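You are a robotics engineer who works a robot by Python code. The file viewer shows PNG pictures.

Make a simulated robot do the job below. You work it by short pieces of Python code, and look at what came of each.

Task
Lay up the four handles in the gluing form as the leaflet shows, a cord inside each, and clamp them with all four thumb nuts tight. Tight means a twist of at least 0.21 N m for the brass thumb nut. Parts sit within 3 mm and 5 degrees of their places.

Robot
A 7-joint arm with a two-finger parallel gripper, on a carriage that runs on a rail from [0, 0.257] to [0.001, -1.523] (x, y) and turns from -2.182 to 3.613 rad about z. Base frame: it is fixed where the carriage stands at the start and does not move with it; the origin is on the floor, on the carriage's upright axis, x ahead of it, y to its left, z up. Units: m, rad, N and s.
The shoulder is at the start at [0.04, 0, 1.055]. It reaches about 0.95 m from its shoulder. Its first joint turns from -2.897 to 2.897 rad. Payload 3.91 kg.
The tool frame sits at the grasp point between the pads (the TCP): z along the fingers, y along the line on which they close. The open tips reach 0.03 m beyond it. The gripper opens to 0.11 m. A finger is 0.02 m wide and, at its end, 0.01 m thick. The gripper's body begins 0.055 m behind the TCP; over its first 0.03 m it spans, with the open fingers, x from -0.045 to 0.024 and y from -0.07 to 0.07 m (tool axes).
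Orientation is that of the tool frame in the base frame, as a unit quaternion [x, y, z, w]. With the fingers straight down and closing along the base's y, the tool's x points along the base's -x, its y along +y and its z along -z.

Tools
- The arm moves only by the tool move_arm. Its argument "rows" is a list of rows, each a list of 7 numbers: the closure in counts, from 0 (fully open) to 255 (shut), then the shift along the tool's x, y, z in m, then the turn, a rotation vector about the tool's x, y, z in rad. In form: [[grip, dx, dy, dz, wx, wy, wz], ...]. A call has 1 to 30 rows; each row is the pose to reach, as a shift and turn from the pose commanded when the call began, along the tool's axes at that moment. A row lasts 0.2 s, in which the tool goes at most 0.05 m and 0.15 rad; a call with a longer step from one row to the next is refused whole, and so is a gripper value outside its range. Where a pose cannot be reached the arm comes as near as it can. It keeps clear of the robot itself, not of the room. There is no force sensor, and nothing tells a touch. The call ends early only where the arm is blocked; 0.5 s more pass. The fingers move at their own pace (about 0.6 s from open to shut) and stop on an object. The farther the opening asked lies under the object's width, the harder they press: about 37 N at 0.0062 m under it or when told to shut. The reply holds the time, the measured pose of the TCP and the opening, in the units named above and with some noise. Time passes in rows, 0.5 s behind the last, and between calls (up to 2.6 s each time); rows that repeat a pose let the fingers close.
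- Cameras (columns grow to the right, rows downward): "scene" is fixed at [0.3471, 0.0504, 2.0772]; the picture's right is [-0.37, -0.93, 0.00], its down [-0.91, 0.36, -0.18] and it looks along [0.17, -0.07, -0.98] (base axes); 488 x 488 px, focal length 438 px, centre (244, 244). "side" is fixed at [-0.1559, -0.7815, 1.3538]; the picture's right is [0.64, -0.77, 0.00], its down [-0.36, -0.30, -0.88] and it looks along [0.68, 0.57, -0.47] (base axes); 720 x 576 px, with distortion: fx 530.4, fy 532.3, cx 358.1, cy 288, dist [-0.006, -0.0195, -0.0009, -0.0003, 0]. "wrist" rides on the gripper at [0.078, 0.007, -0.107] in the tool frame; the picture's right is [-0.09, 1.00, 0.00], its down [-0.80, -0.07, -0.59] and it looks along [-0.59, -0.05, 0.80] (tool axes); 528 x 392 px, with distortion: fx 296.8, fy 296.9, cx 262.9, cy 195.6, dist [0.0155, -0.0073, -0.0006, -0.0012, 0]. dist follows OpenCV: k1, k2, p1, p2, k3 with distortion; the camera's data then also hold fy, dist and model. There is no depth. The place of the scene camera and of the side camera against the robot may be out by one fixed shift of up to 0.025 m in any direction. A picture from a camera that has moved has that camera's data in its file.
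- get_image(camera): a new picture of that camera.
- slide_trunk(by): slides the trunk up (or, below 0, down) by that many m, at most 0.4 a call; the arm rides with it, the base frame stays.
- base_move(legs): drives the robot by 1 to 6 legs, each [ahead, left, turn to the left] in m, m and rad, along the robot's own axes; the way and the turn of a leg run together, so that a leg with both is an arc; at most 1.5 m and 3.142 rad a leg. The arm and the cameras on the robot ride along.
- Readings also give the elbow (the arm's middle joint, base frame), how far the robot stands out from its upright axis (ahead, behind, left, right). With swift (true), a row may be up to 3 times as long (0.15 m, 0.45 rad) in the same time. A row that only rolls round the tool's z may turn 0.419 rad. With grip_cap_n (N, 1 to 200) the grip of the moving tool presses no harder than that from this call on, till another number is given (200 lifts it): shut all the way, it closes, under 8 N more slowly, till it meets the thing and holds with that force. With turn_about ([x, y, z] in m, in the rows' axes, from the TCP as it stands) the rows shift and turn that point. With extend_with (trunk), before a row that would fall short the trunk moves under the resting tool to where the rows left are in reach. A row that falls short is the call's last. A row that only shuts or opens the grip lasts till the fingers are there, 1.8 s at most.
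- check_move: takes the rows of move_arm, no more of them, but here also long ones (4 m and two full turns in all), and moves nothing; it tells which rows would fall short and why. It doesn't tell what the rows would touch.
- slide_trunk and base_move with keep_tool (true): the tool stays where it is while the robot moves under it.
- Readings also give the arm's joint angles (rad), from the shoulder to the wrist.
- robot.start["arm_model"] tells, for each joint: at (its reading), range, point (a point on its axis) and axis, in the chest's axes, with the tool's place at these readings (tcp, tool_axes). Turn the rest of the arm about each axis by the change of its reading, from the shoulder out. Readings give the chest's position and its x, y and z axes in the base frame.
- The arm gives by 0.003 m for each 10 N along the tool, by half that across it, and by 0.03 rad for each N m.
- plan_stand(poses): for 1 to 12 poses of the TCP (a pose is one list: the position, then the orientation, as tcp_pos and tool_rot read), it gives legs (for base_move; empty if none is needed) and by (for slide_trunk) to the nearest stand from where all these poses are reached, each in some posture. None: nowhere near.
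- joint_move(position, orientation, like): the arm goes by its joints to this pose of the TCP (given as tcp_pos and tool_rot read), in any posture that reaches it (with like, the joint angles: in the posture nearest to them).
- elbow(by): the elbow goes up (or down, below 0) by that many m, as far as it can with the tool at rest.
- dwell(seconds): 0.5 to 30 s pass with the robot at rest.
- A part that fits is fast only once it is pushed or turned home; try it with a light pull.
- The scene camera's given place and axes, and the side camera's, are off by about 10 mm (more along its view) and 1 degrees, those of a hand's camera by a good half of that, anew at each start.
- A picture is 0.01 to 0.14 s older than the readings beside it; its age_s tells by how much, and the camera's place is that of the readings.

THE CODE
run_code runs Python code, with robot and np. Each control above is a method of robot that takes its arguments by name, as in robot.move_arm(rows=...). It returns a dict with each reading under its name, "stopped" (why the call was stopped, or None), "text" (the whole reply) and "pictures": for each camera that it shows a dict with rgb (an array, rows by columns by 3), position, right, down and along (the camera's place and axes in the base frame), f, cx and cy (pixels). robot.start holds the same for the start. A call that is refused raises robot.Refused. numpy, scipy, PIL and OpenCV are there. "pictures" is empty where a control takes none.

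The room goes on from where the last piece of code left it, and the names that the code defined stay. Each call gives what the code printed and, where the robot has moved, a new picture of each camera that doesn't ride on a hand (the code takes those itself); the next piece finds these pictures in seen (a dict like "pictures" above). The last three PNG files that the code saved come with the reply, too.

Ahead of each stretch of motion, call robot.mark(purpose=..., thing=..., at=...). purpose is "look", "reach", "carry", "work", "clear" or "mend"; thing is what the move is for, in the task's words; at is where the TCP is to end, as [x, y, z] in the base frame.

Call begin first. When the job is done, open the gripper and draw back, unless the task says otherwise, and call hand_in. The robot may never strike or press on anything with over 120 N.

Request:
begin()

```text
The code runs in /workdir/runs/start0.
clock: 0.0
tcp_pos: [0.2797, -0.4125, 1.1604]
tool_rot: [0.0, 1.0, 0.001, 0.0]
finger_gap: 0.1099
joint angles: [0.852, 0.222, -0.23, 1.607, 0.052, 1.319, -1.089]
elbow: [0.1139, -0.0963, 1.416]
trunk travel left (down, up): [-0.5, 0.09]
robot x, y, heading: [0.0004, 0.0009, 0.001]
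stands out: [0.332, 0.209, 0.467, 1.733]
chest position: [-0.0006, -0.0008, 1.0563]
chest axes: [[1.0, 0.0, 0.0], [0.0, 1.0, 0.0], [0.0, 0.0, 1.0]]
at 0 s; pictures: scene, side
```

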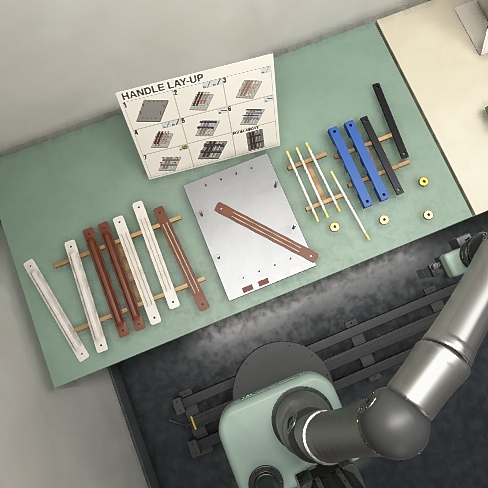

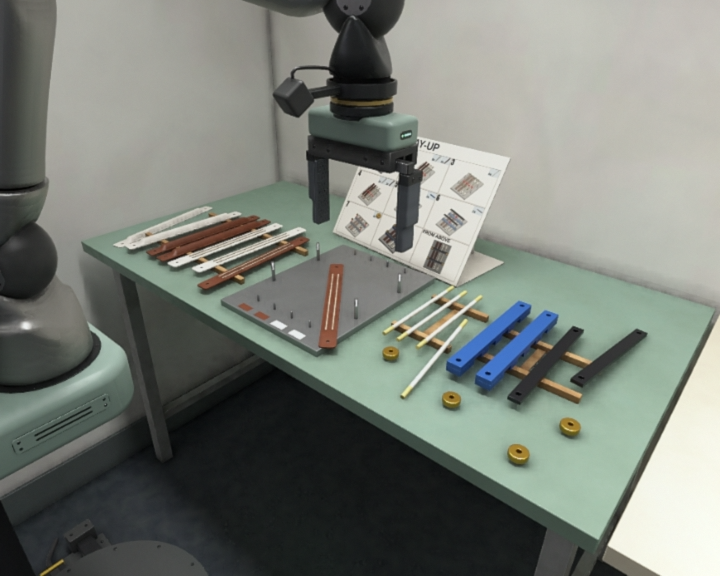

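```python
from PIL import Image
import cv2, json
print(robot.start.keys())
print({k:v for k,v in robot.start.items() if k not in ('pictures','text')})
for k,p in robot.start['pictures'].items():
    print(k,{a:(b if a!='rgb' else b.shape) for a,b in p.items()})
w=robot.get_image(camera='wrist')
print(w.keys()); print(w['text'])
for k,p in w['pictures'].items():
    print(k,{a:(b if a!='rgb' else b.shape) for a,b in p.items()})
sc=robot.start['pictures']['scene']['rgb']; sd=robot.start['pictures']['side']['rgb']
Image.fromarray(w['pictures']['wrist']['rgb']).resize((1056,784),Image.LANCZOS).save('w0.png')
Image.fromarray(sc[40:190,105:290]).resize((1480,1200),Image.LANCZOS).save('leaf.png')
Image.fromarray(sc[60:400,0:460]).resize((1610,1190),Image.LANCZOS).save('sc.png')
```

```text
dict_keys(['stopped', 'text', 'clock', 'tcp_pos', 'tool_rot', 'finger_gap', 'joint angles', 'elbow', 'trunk travel left (down, up)', 'robot x, y, heading', 'stands out', 'chest position', 'chest axes', 'pictures', 'arm_model'])
{'stopped': None, 'clock': 0.0, 'tcp_pos': [0.2797, -0.4125, 1.1604], 'tool_rot': [0.0, 1.0, 0.001, 0.0], 'finger_gap': 0.1099, 'joint angles': [0.852, 0.222, -0.23, 1.607, 0.052, 1.319, -1.089], 'elbow': [0.1139, -0.0963, 1.416], 'trunk travel left (down, up)': [-0.5, 0.09], 'robot x, y, heading': [0.0004, 0.0009, 0.001], 'stands out': [0.332, 0.209, 0.467, 1.733], 'chest position': [-0.0006, -0.0008, 1.0563], 'chest axes': [[1.0, 0.0, 0.0], [0.0, 1.0, 0.0], [0.0, 0.0, 1.0]], 'arm_model': {'at': [0.8512, 0.22183, -0.23091, 1.60692, 0.05271, 1.31877, -1.08943], 'range': [[-2.86234, 2.86234], [-1.46608, 2.05949], [-2.56563, 2.56563], [0.03491, 2.56563], [-2.86234, 2.86234], [-2.00713, 2.00713], [-3.00197, 3.00197]], 'point': [[0.04, 0.0, -0.16], [0.04, 0.0, 0.0], [0.0565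, -0.0189, 0.1112], [0.1123, -0.0956, 0.3626], [0.17, -0.2019, 0.3704], [0.2797, -0.4121, 0.3094], [0.2797, -0.4121, 0.2394]], 'axis': [[0.0, 0.0, -1.0], [0.7521, 0.659, 0.0], [0.145, -0.1655, 0.9755], [0.8793, 0.4736, -0.0504], [0.4482, -0.8585, -0.2493], [0.8865, 0.4626, 0.0006], [0.0006, 0.0002, -1.0]], 'slides': [False, False, False, False, False, False, False], 'tcp': [0.2798, -0.412, 0.1044], 'tool_axes': [[-1.0, 0.0004, -0.0006], [0.0004, 1.0, 0.0002], [0.0006, 0.0002, -1.0]]}}
scene {'position': array([0.3471, 0.0504, 2.0772]), 'right': array([-0.371 , -0.9286,  0.    ]), 'down': array([-0.9128,  0.3647, -0.184 ]), 'along': array([ 0.1709, -0.0683, -0.9829]), 'f': 438.5, 'cx': 244.0, 'cy': 244.0, 'age_s': 0.023, 'rgb': (488, 488, 3)}
wrist {'position': array([ 0.2025, -0.4051,  1.2657]), 'right': array([0.0889, 0.9961, 0.    ]), 'down': array([ 0.8001, -0.0714,  0.5956]), 'along': array([ 0.5932, -0.0529, -0.8033]), 'f': 296.8, 'cx': 262.9, 'cy': 195.6, 'fy': 296.9, 'dist': array([ 0.0155, -0.0073, -0.0006, -0.0012,  0.    ]), 'model': 'radial', 'age_s': 0.052, 'rgb': (392, 528, 3)}
side {'position': array([-0.1559, -0.7815,  1.3538]), 'right': array([ 0.6429, -0.7659,  0.    ]), 'down': array([-0.358 , -0.3005, -0.8841]), 'along': array([ 0.6771,  0.5684, -0.4674]), 'f': 530.4, 'cx': 358.1, 'cy': 288.0, 'fy': 532.3, 'dist': array([-0.006 , -0.0195, -0.0009, -0.0003,  0.    ]), 'model': 'radial', 'age_s': 0.029, 'rgb': (576, 720, 3)}
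dict_keys(['stopped', 'text', 'taken', 'pictures'])
taken
wrist {'position': array([ 0.2025, -0.4051,  1.2657]), 'right': array([0.0889, 0.9961, 0.    ]), 'down': array([ 0.8001, -0.0714,  0.5956]), 'along': array([ 0.5932, -0.0529, -0.8033]), 'f': 296.8, 'cx': 262.9, 'cy': 195.6, 'fy': 296.9, 'dist': array([ 0.0155, -0.0073, -0.0006, -0.0012,  0.    ]), 'model': 'radial', 'age_s': 0.052, 'rgb': (392, 528, 3)}
at 0 s; pictures: w0.png, leaf.png, sc.png
```

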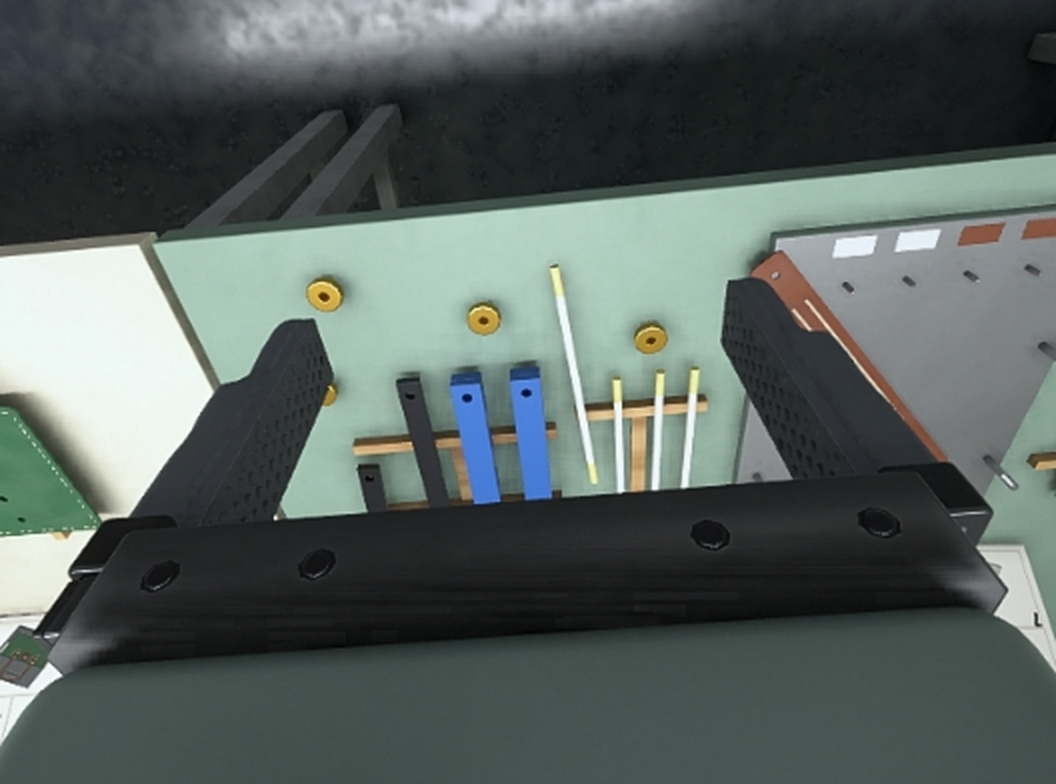

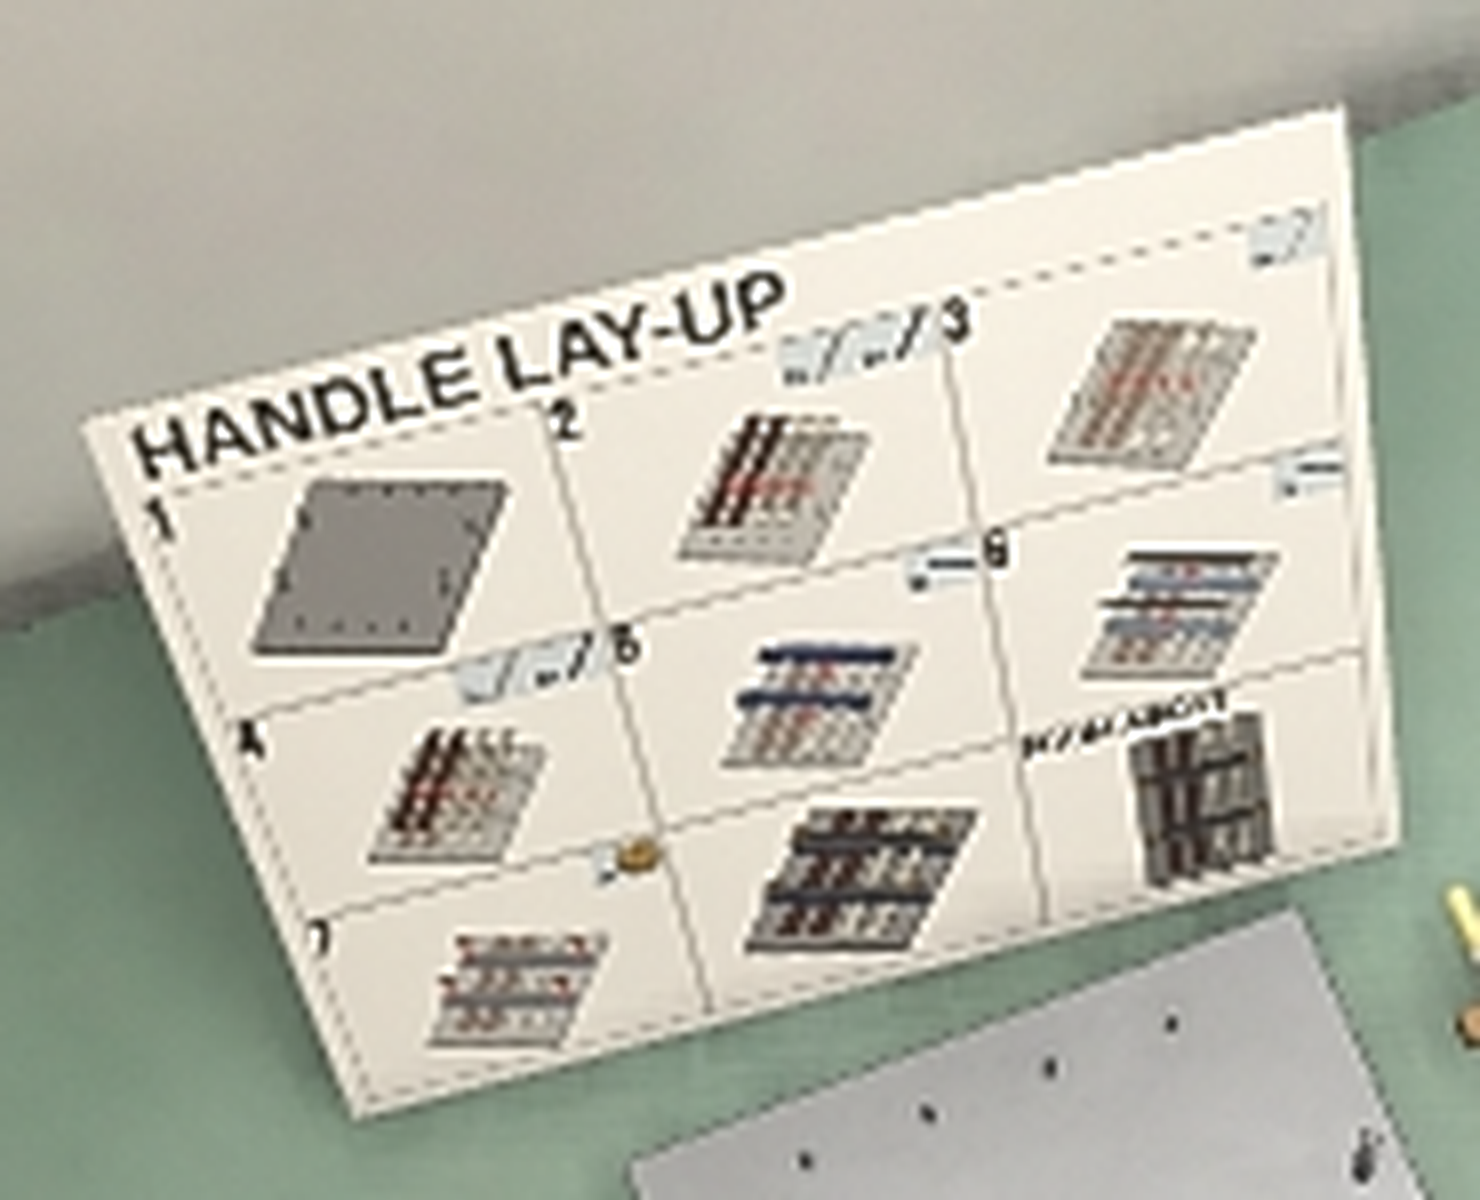

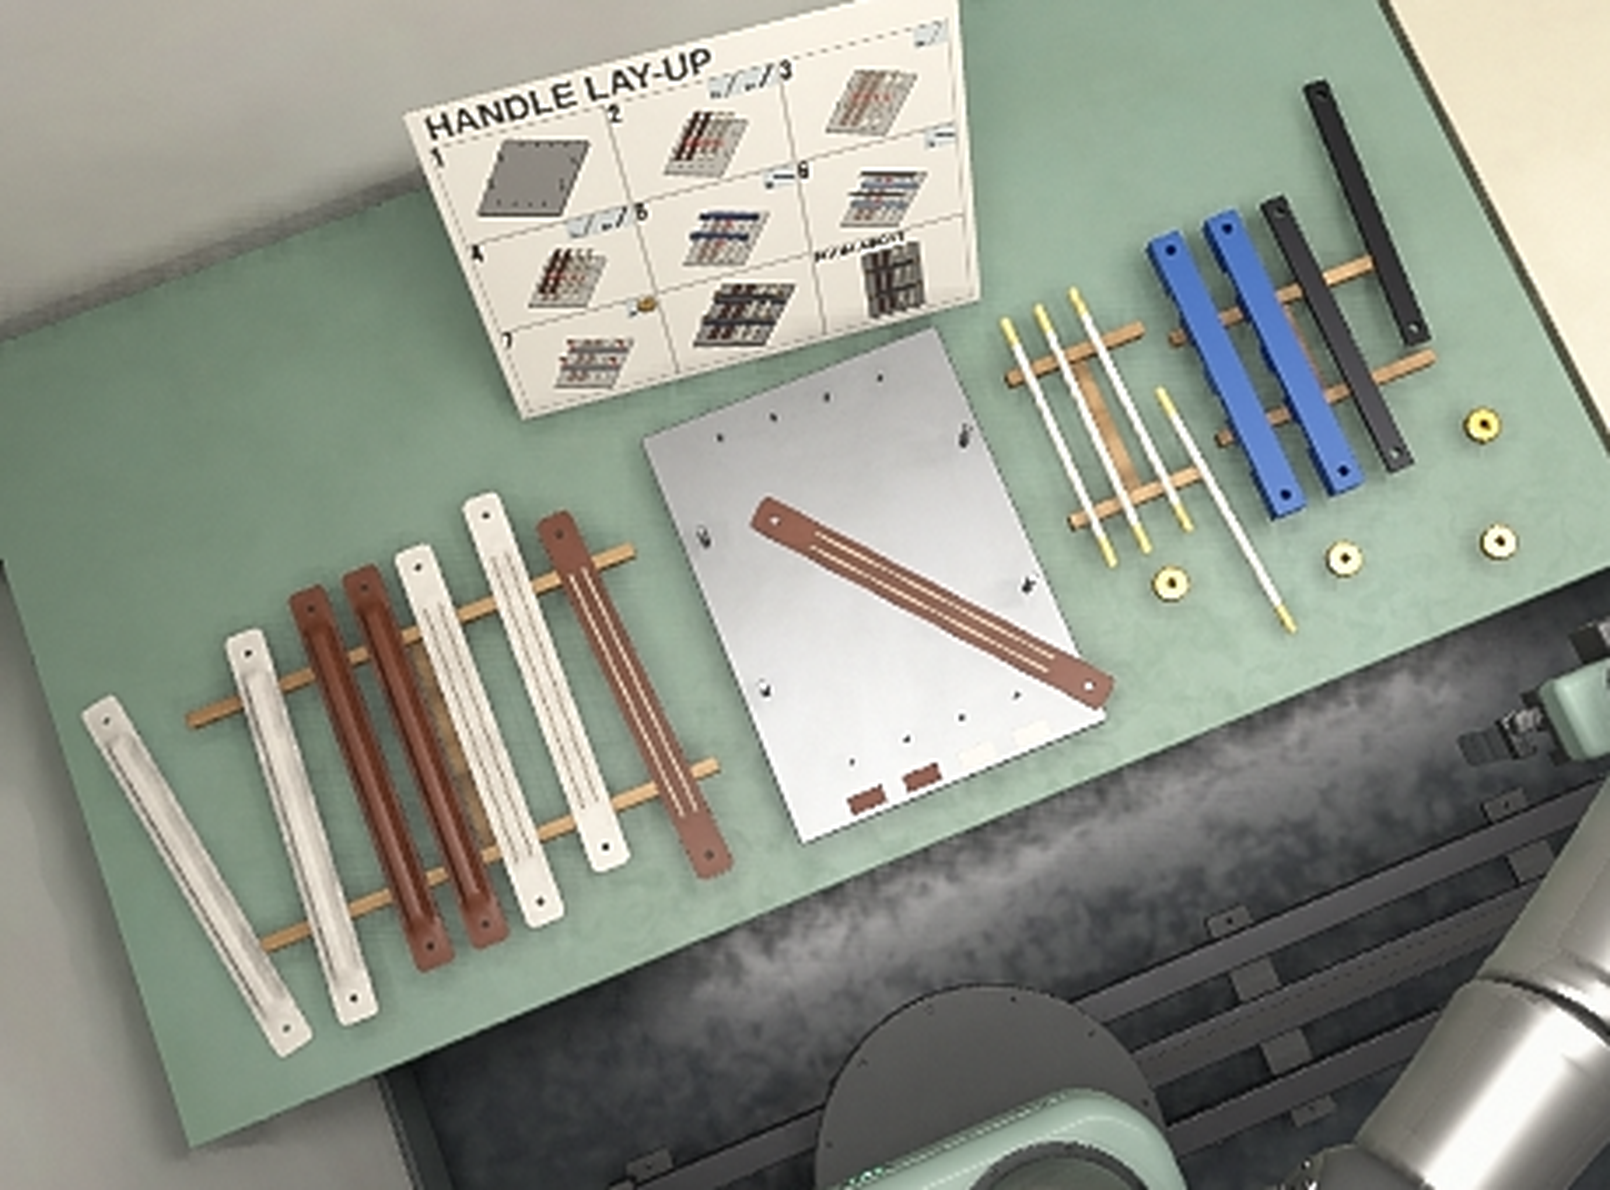

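```python
def pic(cam,n=1):
    ps=[robot.get_image(camera=cam)['pictures'][cam] for i in range(n)]
    p=dict(ps[-1]); p['rgb']=np.clip(np.mean([q['rgb'].astype(float) for q in ps],0)+.5,0,255).astype(np.uint8)
    return p
def crop(p,x0,y0,x1,y1,s,name,grid=0):
    im=p['rgb'] if isinstance(p,dict) else p
    a=np.array(Image.fromarray(im[y0:y1,x0:x1]).resize((int((x1-x0)*s),int((y1-y0)*s)),Image.BICUBIC))
    if grid:
        for x in range((x0//grid+1)*grid,x1,grid):
            X=int((x-x0+.5)*s); cv2.line(a,(X,0),(X,8),(255,0,0),1); cv2.putText(a,str(x),(X-12,20),0,0.4,(255,0,0),1)
        for y in range((y0//grid+1)*grid,y1,grid):
            Y=int((y-y0+.5)*s); cv2.line(a,(0,Y),(8,Y),(255,0,0),1); cv2.putText(a,str(y),(10,Y+4),0,0.4,(255,0,0),1)
    Image.fromarray(a).save(name)
S0=pic('scene',8); D0=pic('side',8); W0=pic('wrist',8)
print(robot.get_image(camera='side').keys())
crop(D0,320,125,520,295,7,'a.png',20)
crop(D0,100,190,450,370,4.5,'b.png',20)
crop(D0,360,270,670,480,5,'c.png',20)
```

```text
dict_keys(['stopped', 'text', 'taken', 'pictures'])
at 0 s; pictures: a.png, b.png, c.png
```

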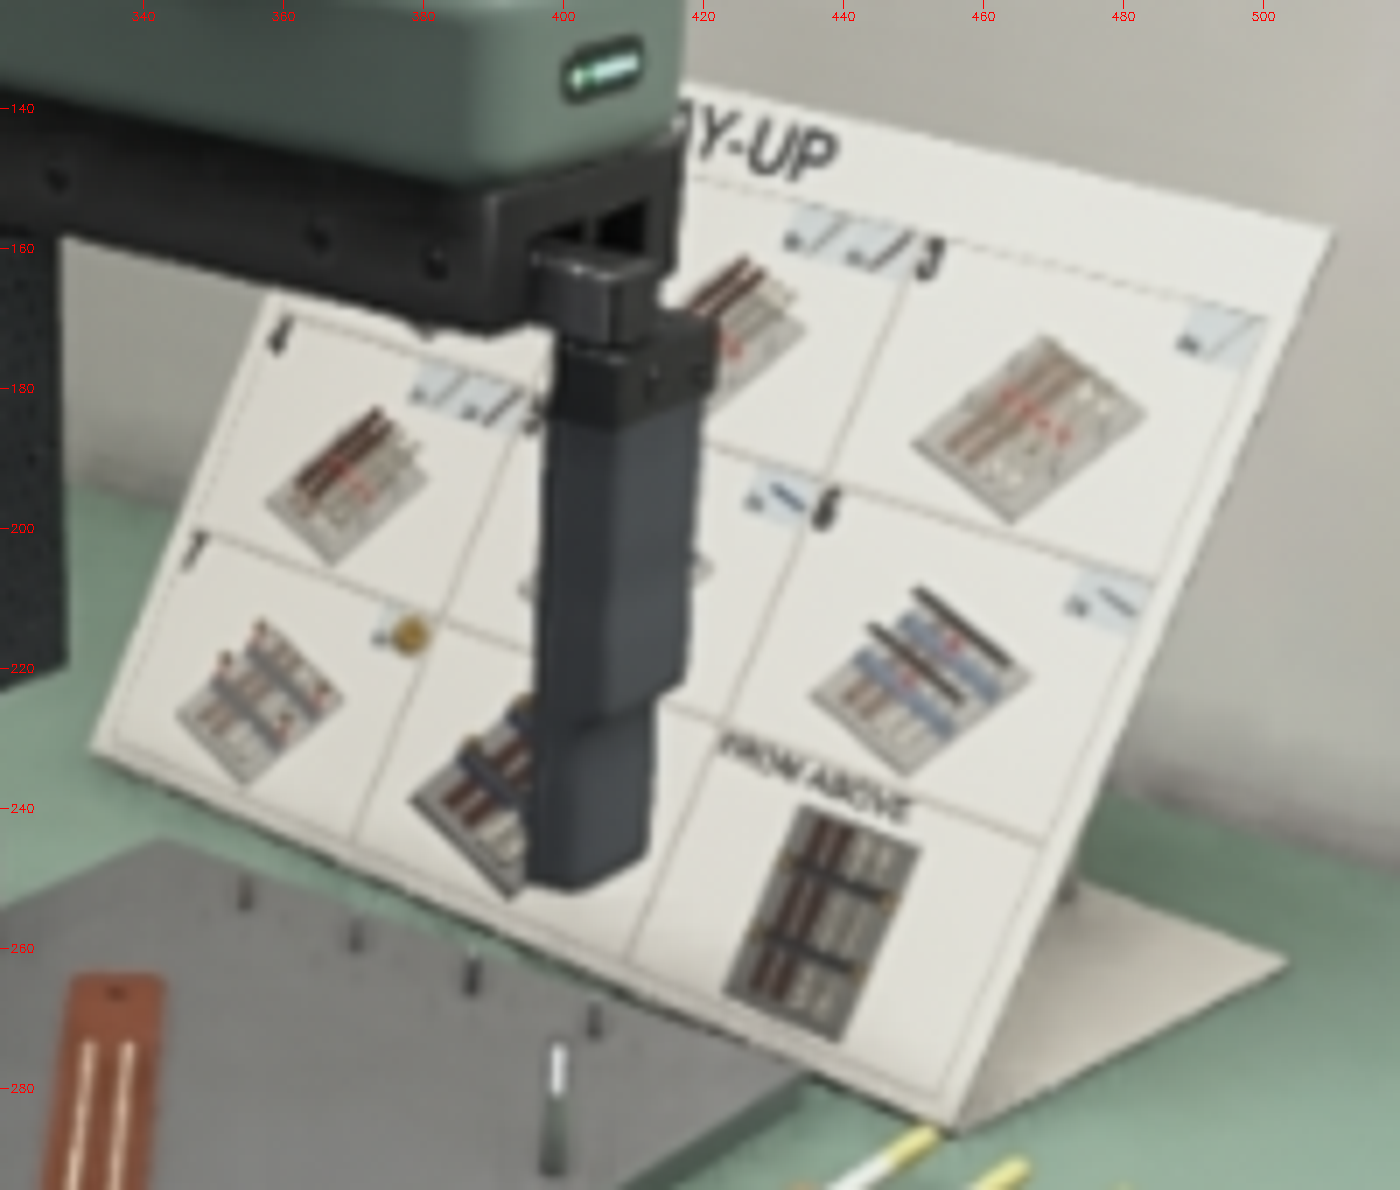

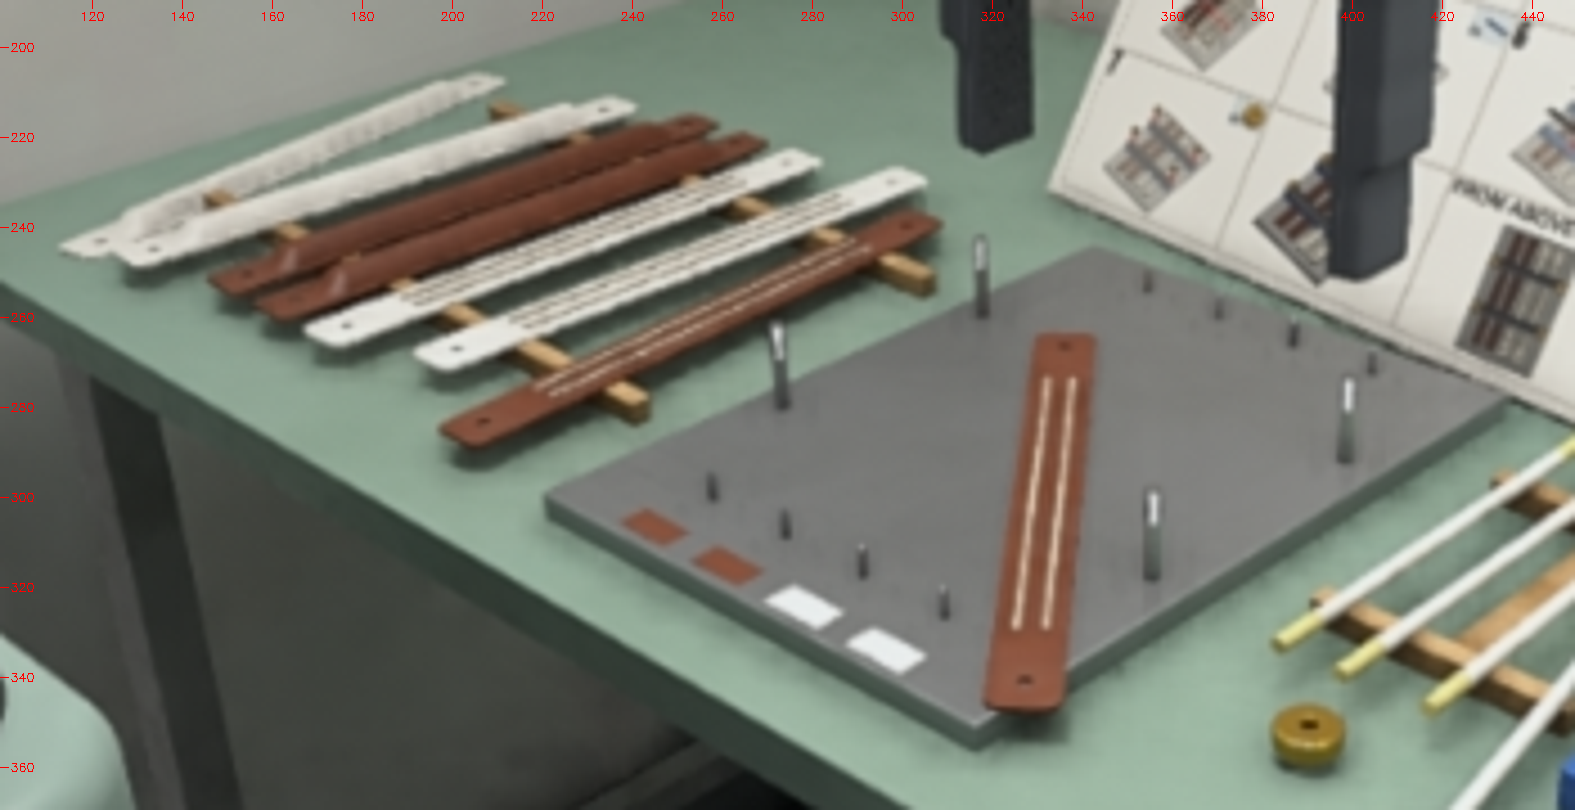

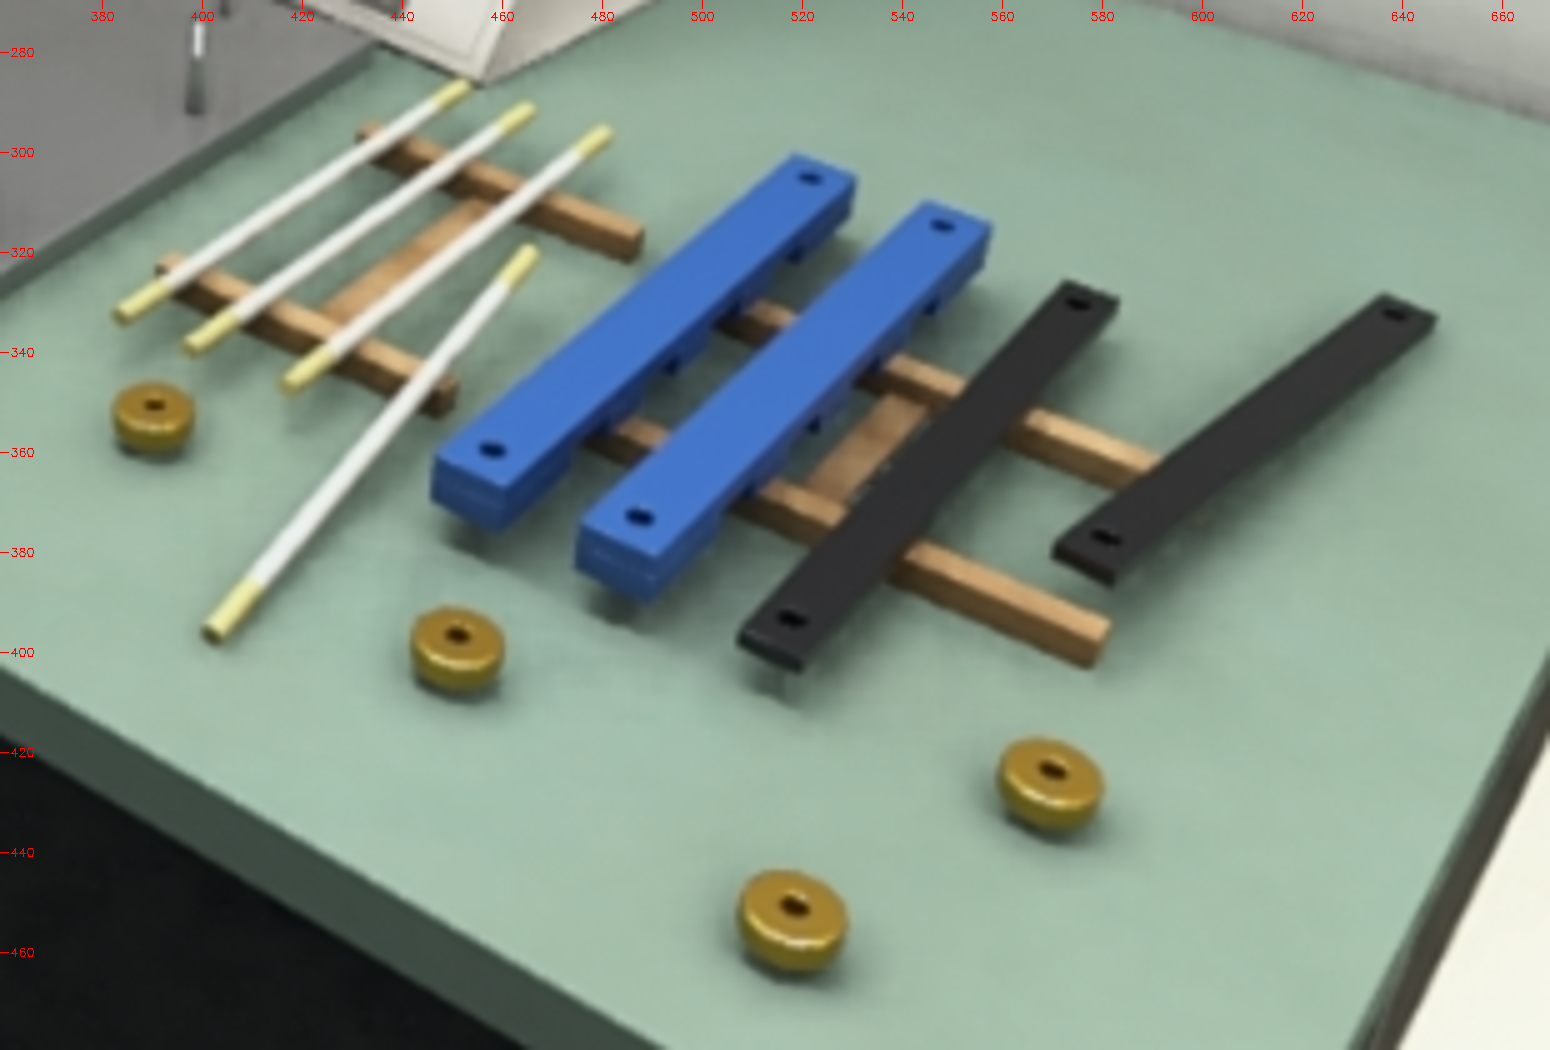

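```python
crop(S0,175,145,330,310,8,'a.png',10)
crop(S0,15,190,220,370,7,'b.png',10)
crop(S0,275,75,445,250,8,'c.png',10)
```

```text
at 0 s; pictures: a.png, b.png, c.png
```

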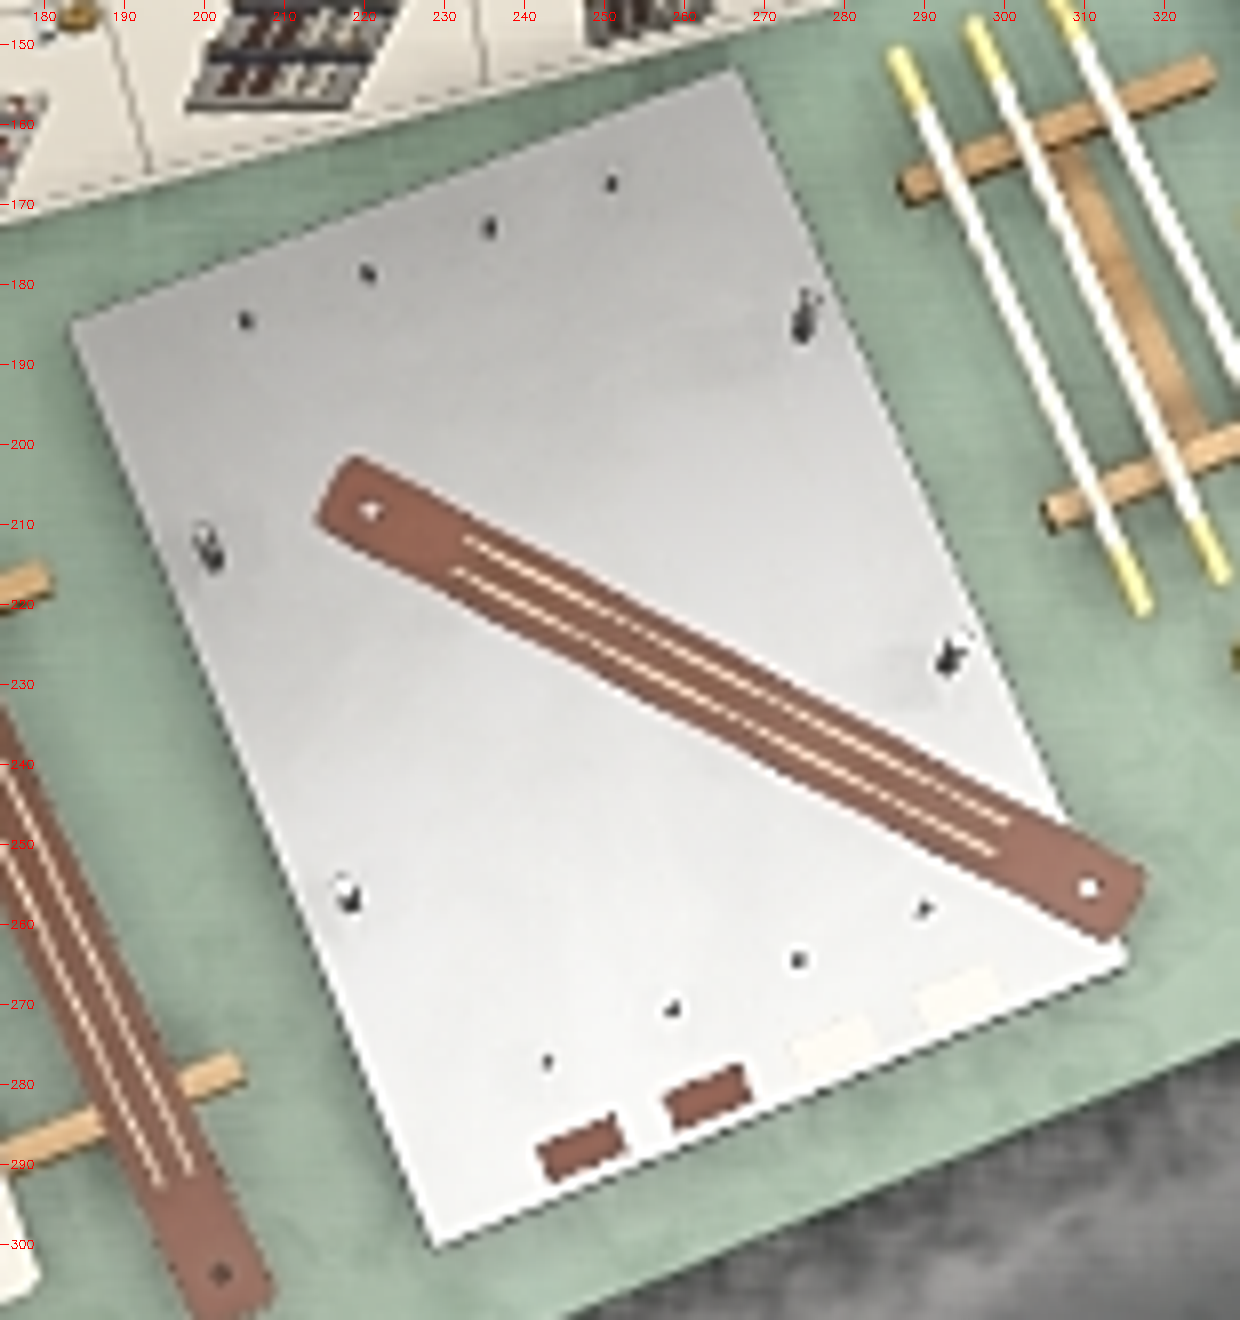

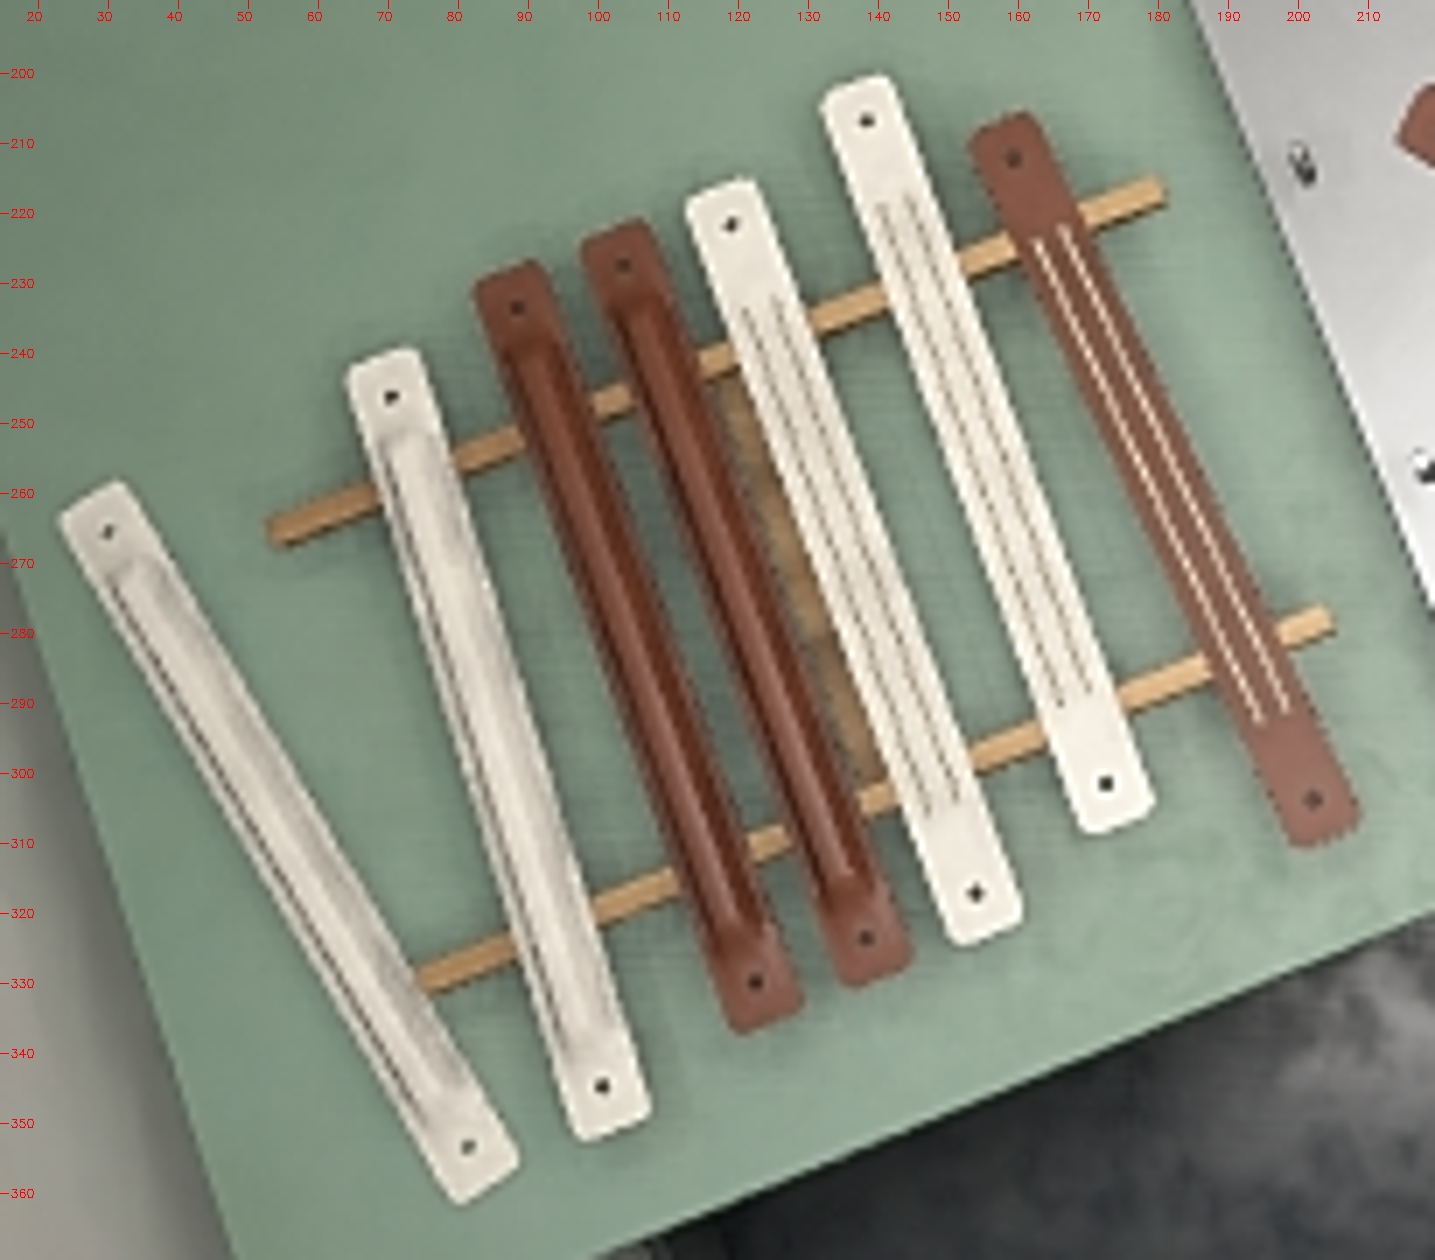

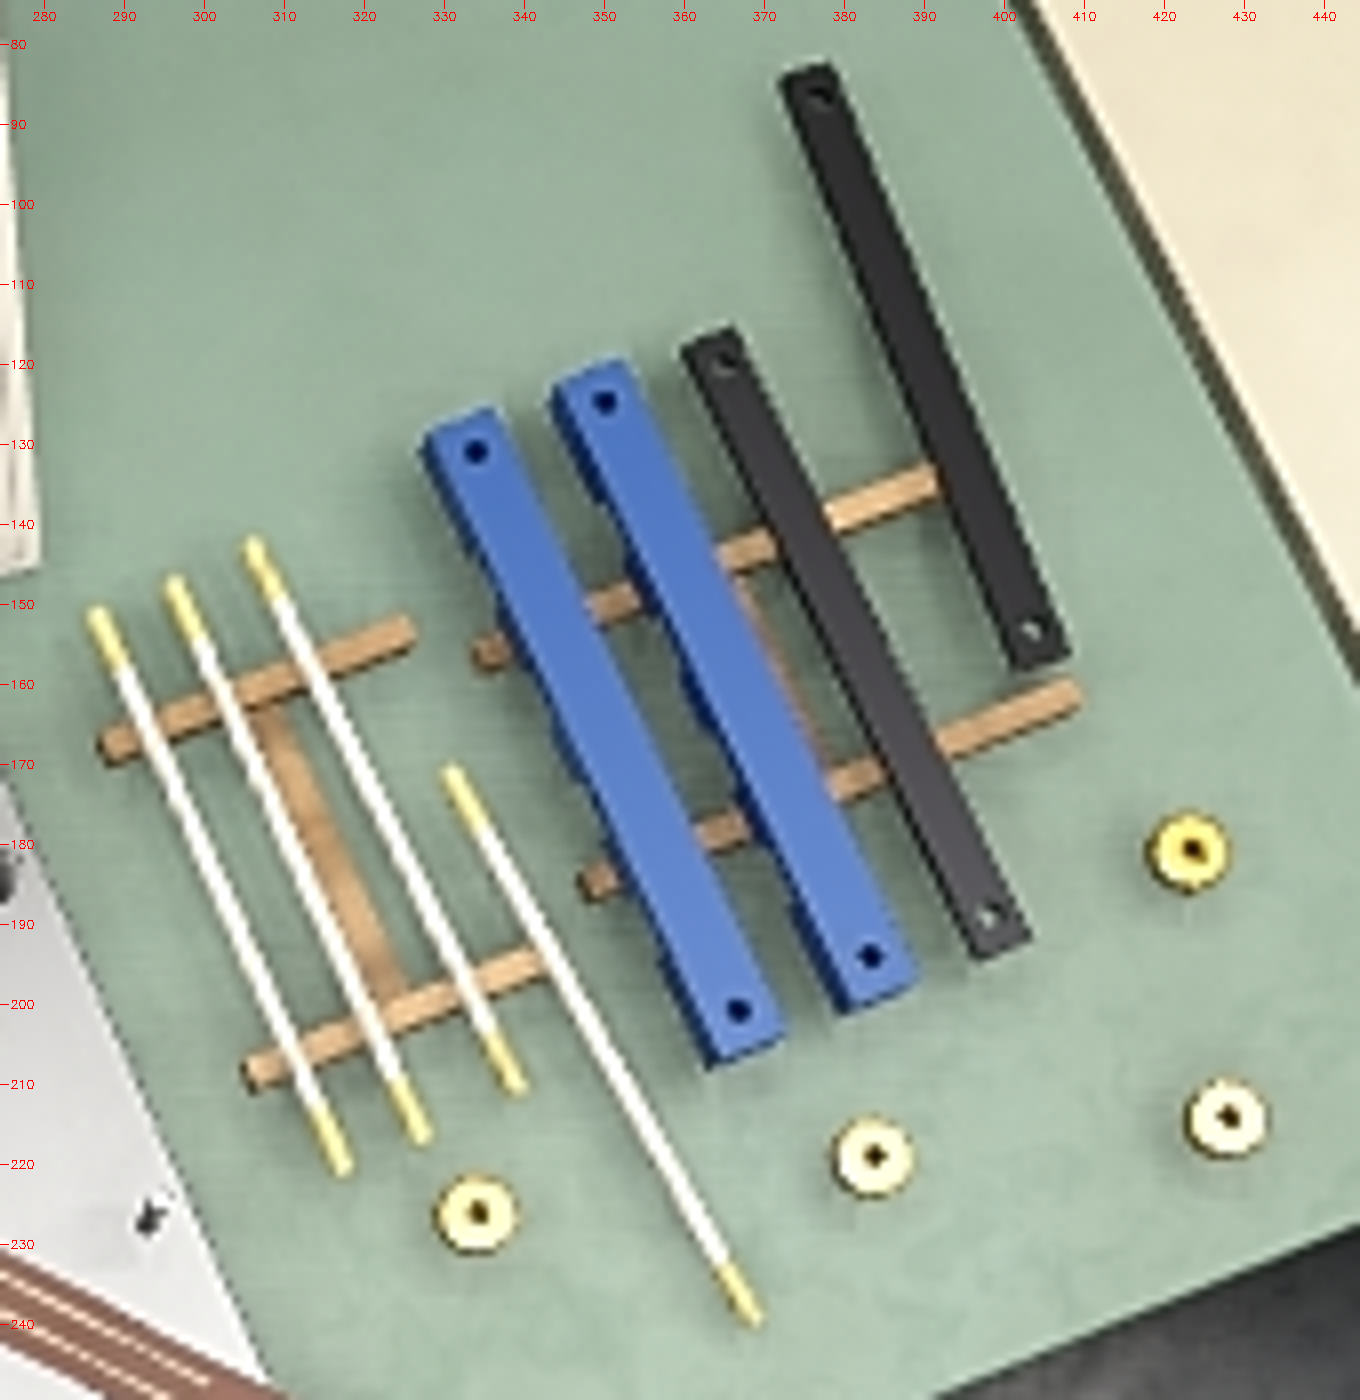

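```python
crop(W0,140,115,375,265,6.5,'a.png',10)
crop(W0,355,90,528,260,8,'b.png',10)
crop(D0,210,230,440,365,7,'c.png',10)
```

```text
at 0 s; pictures: a.png, b.png, c.png
```

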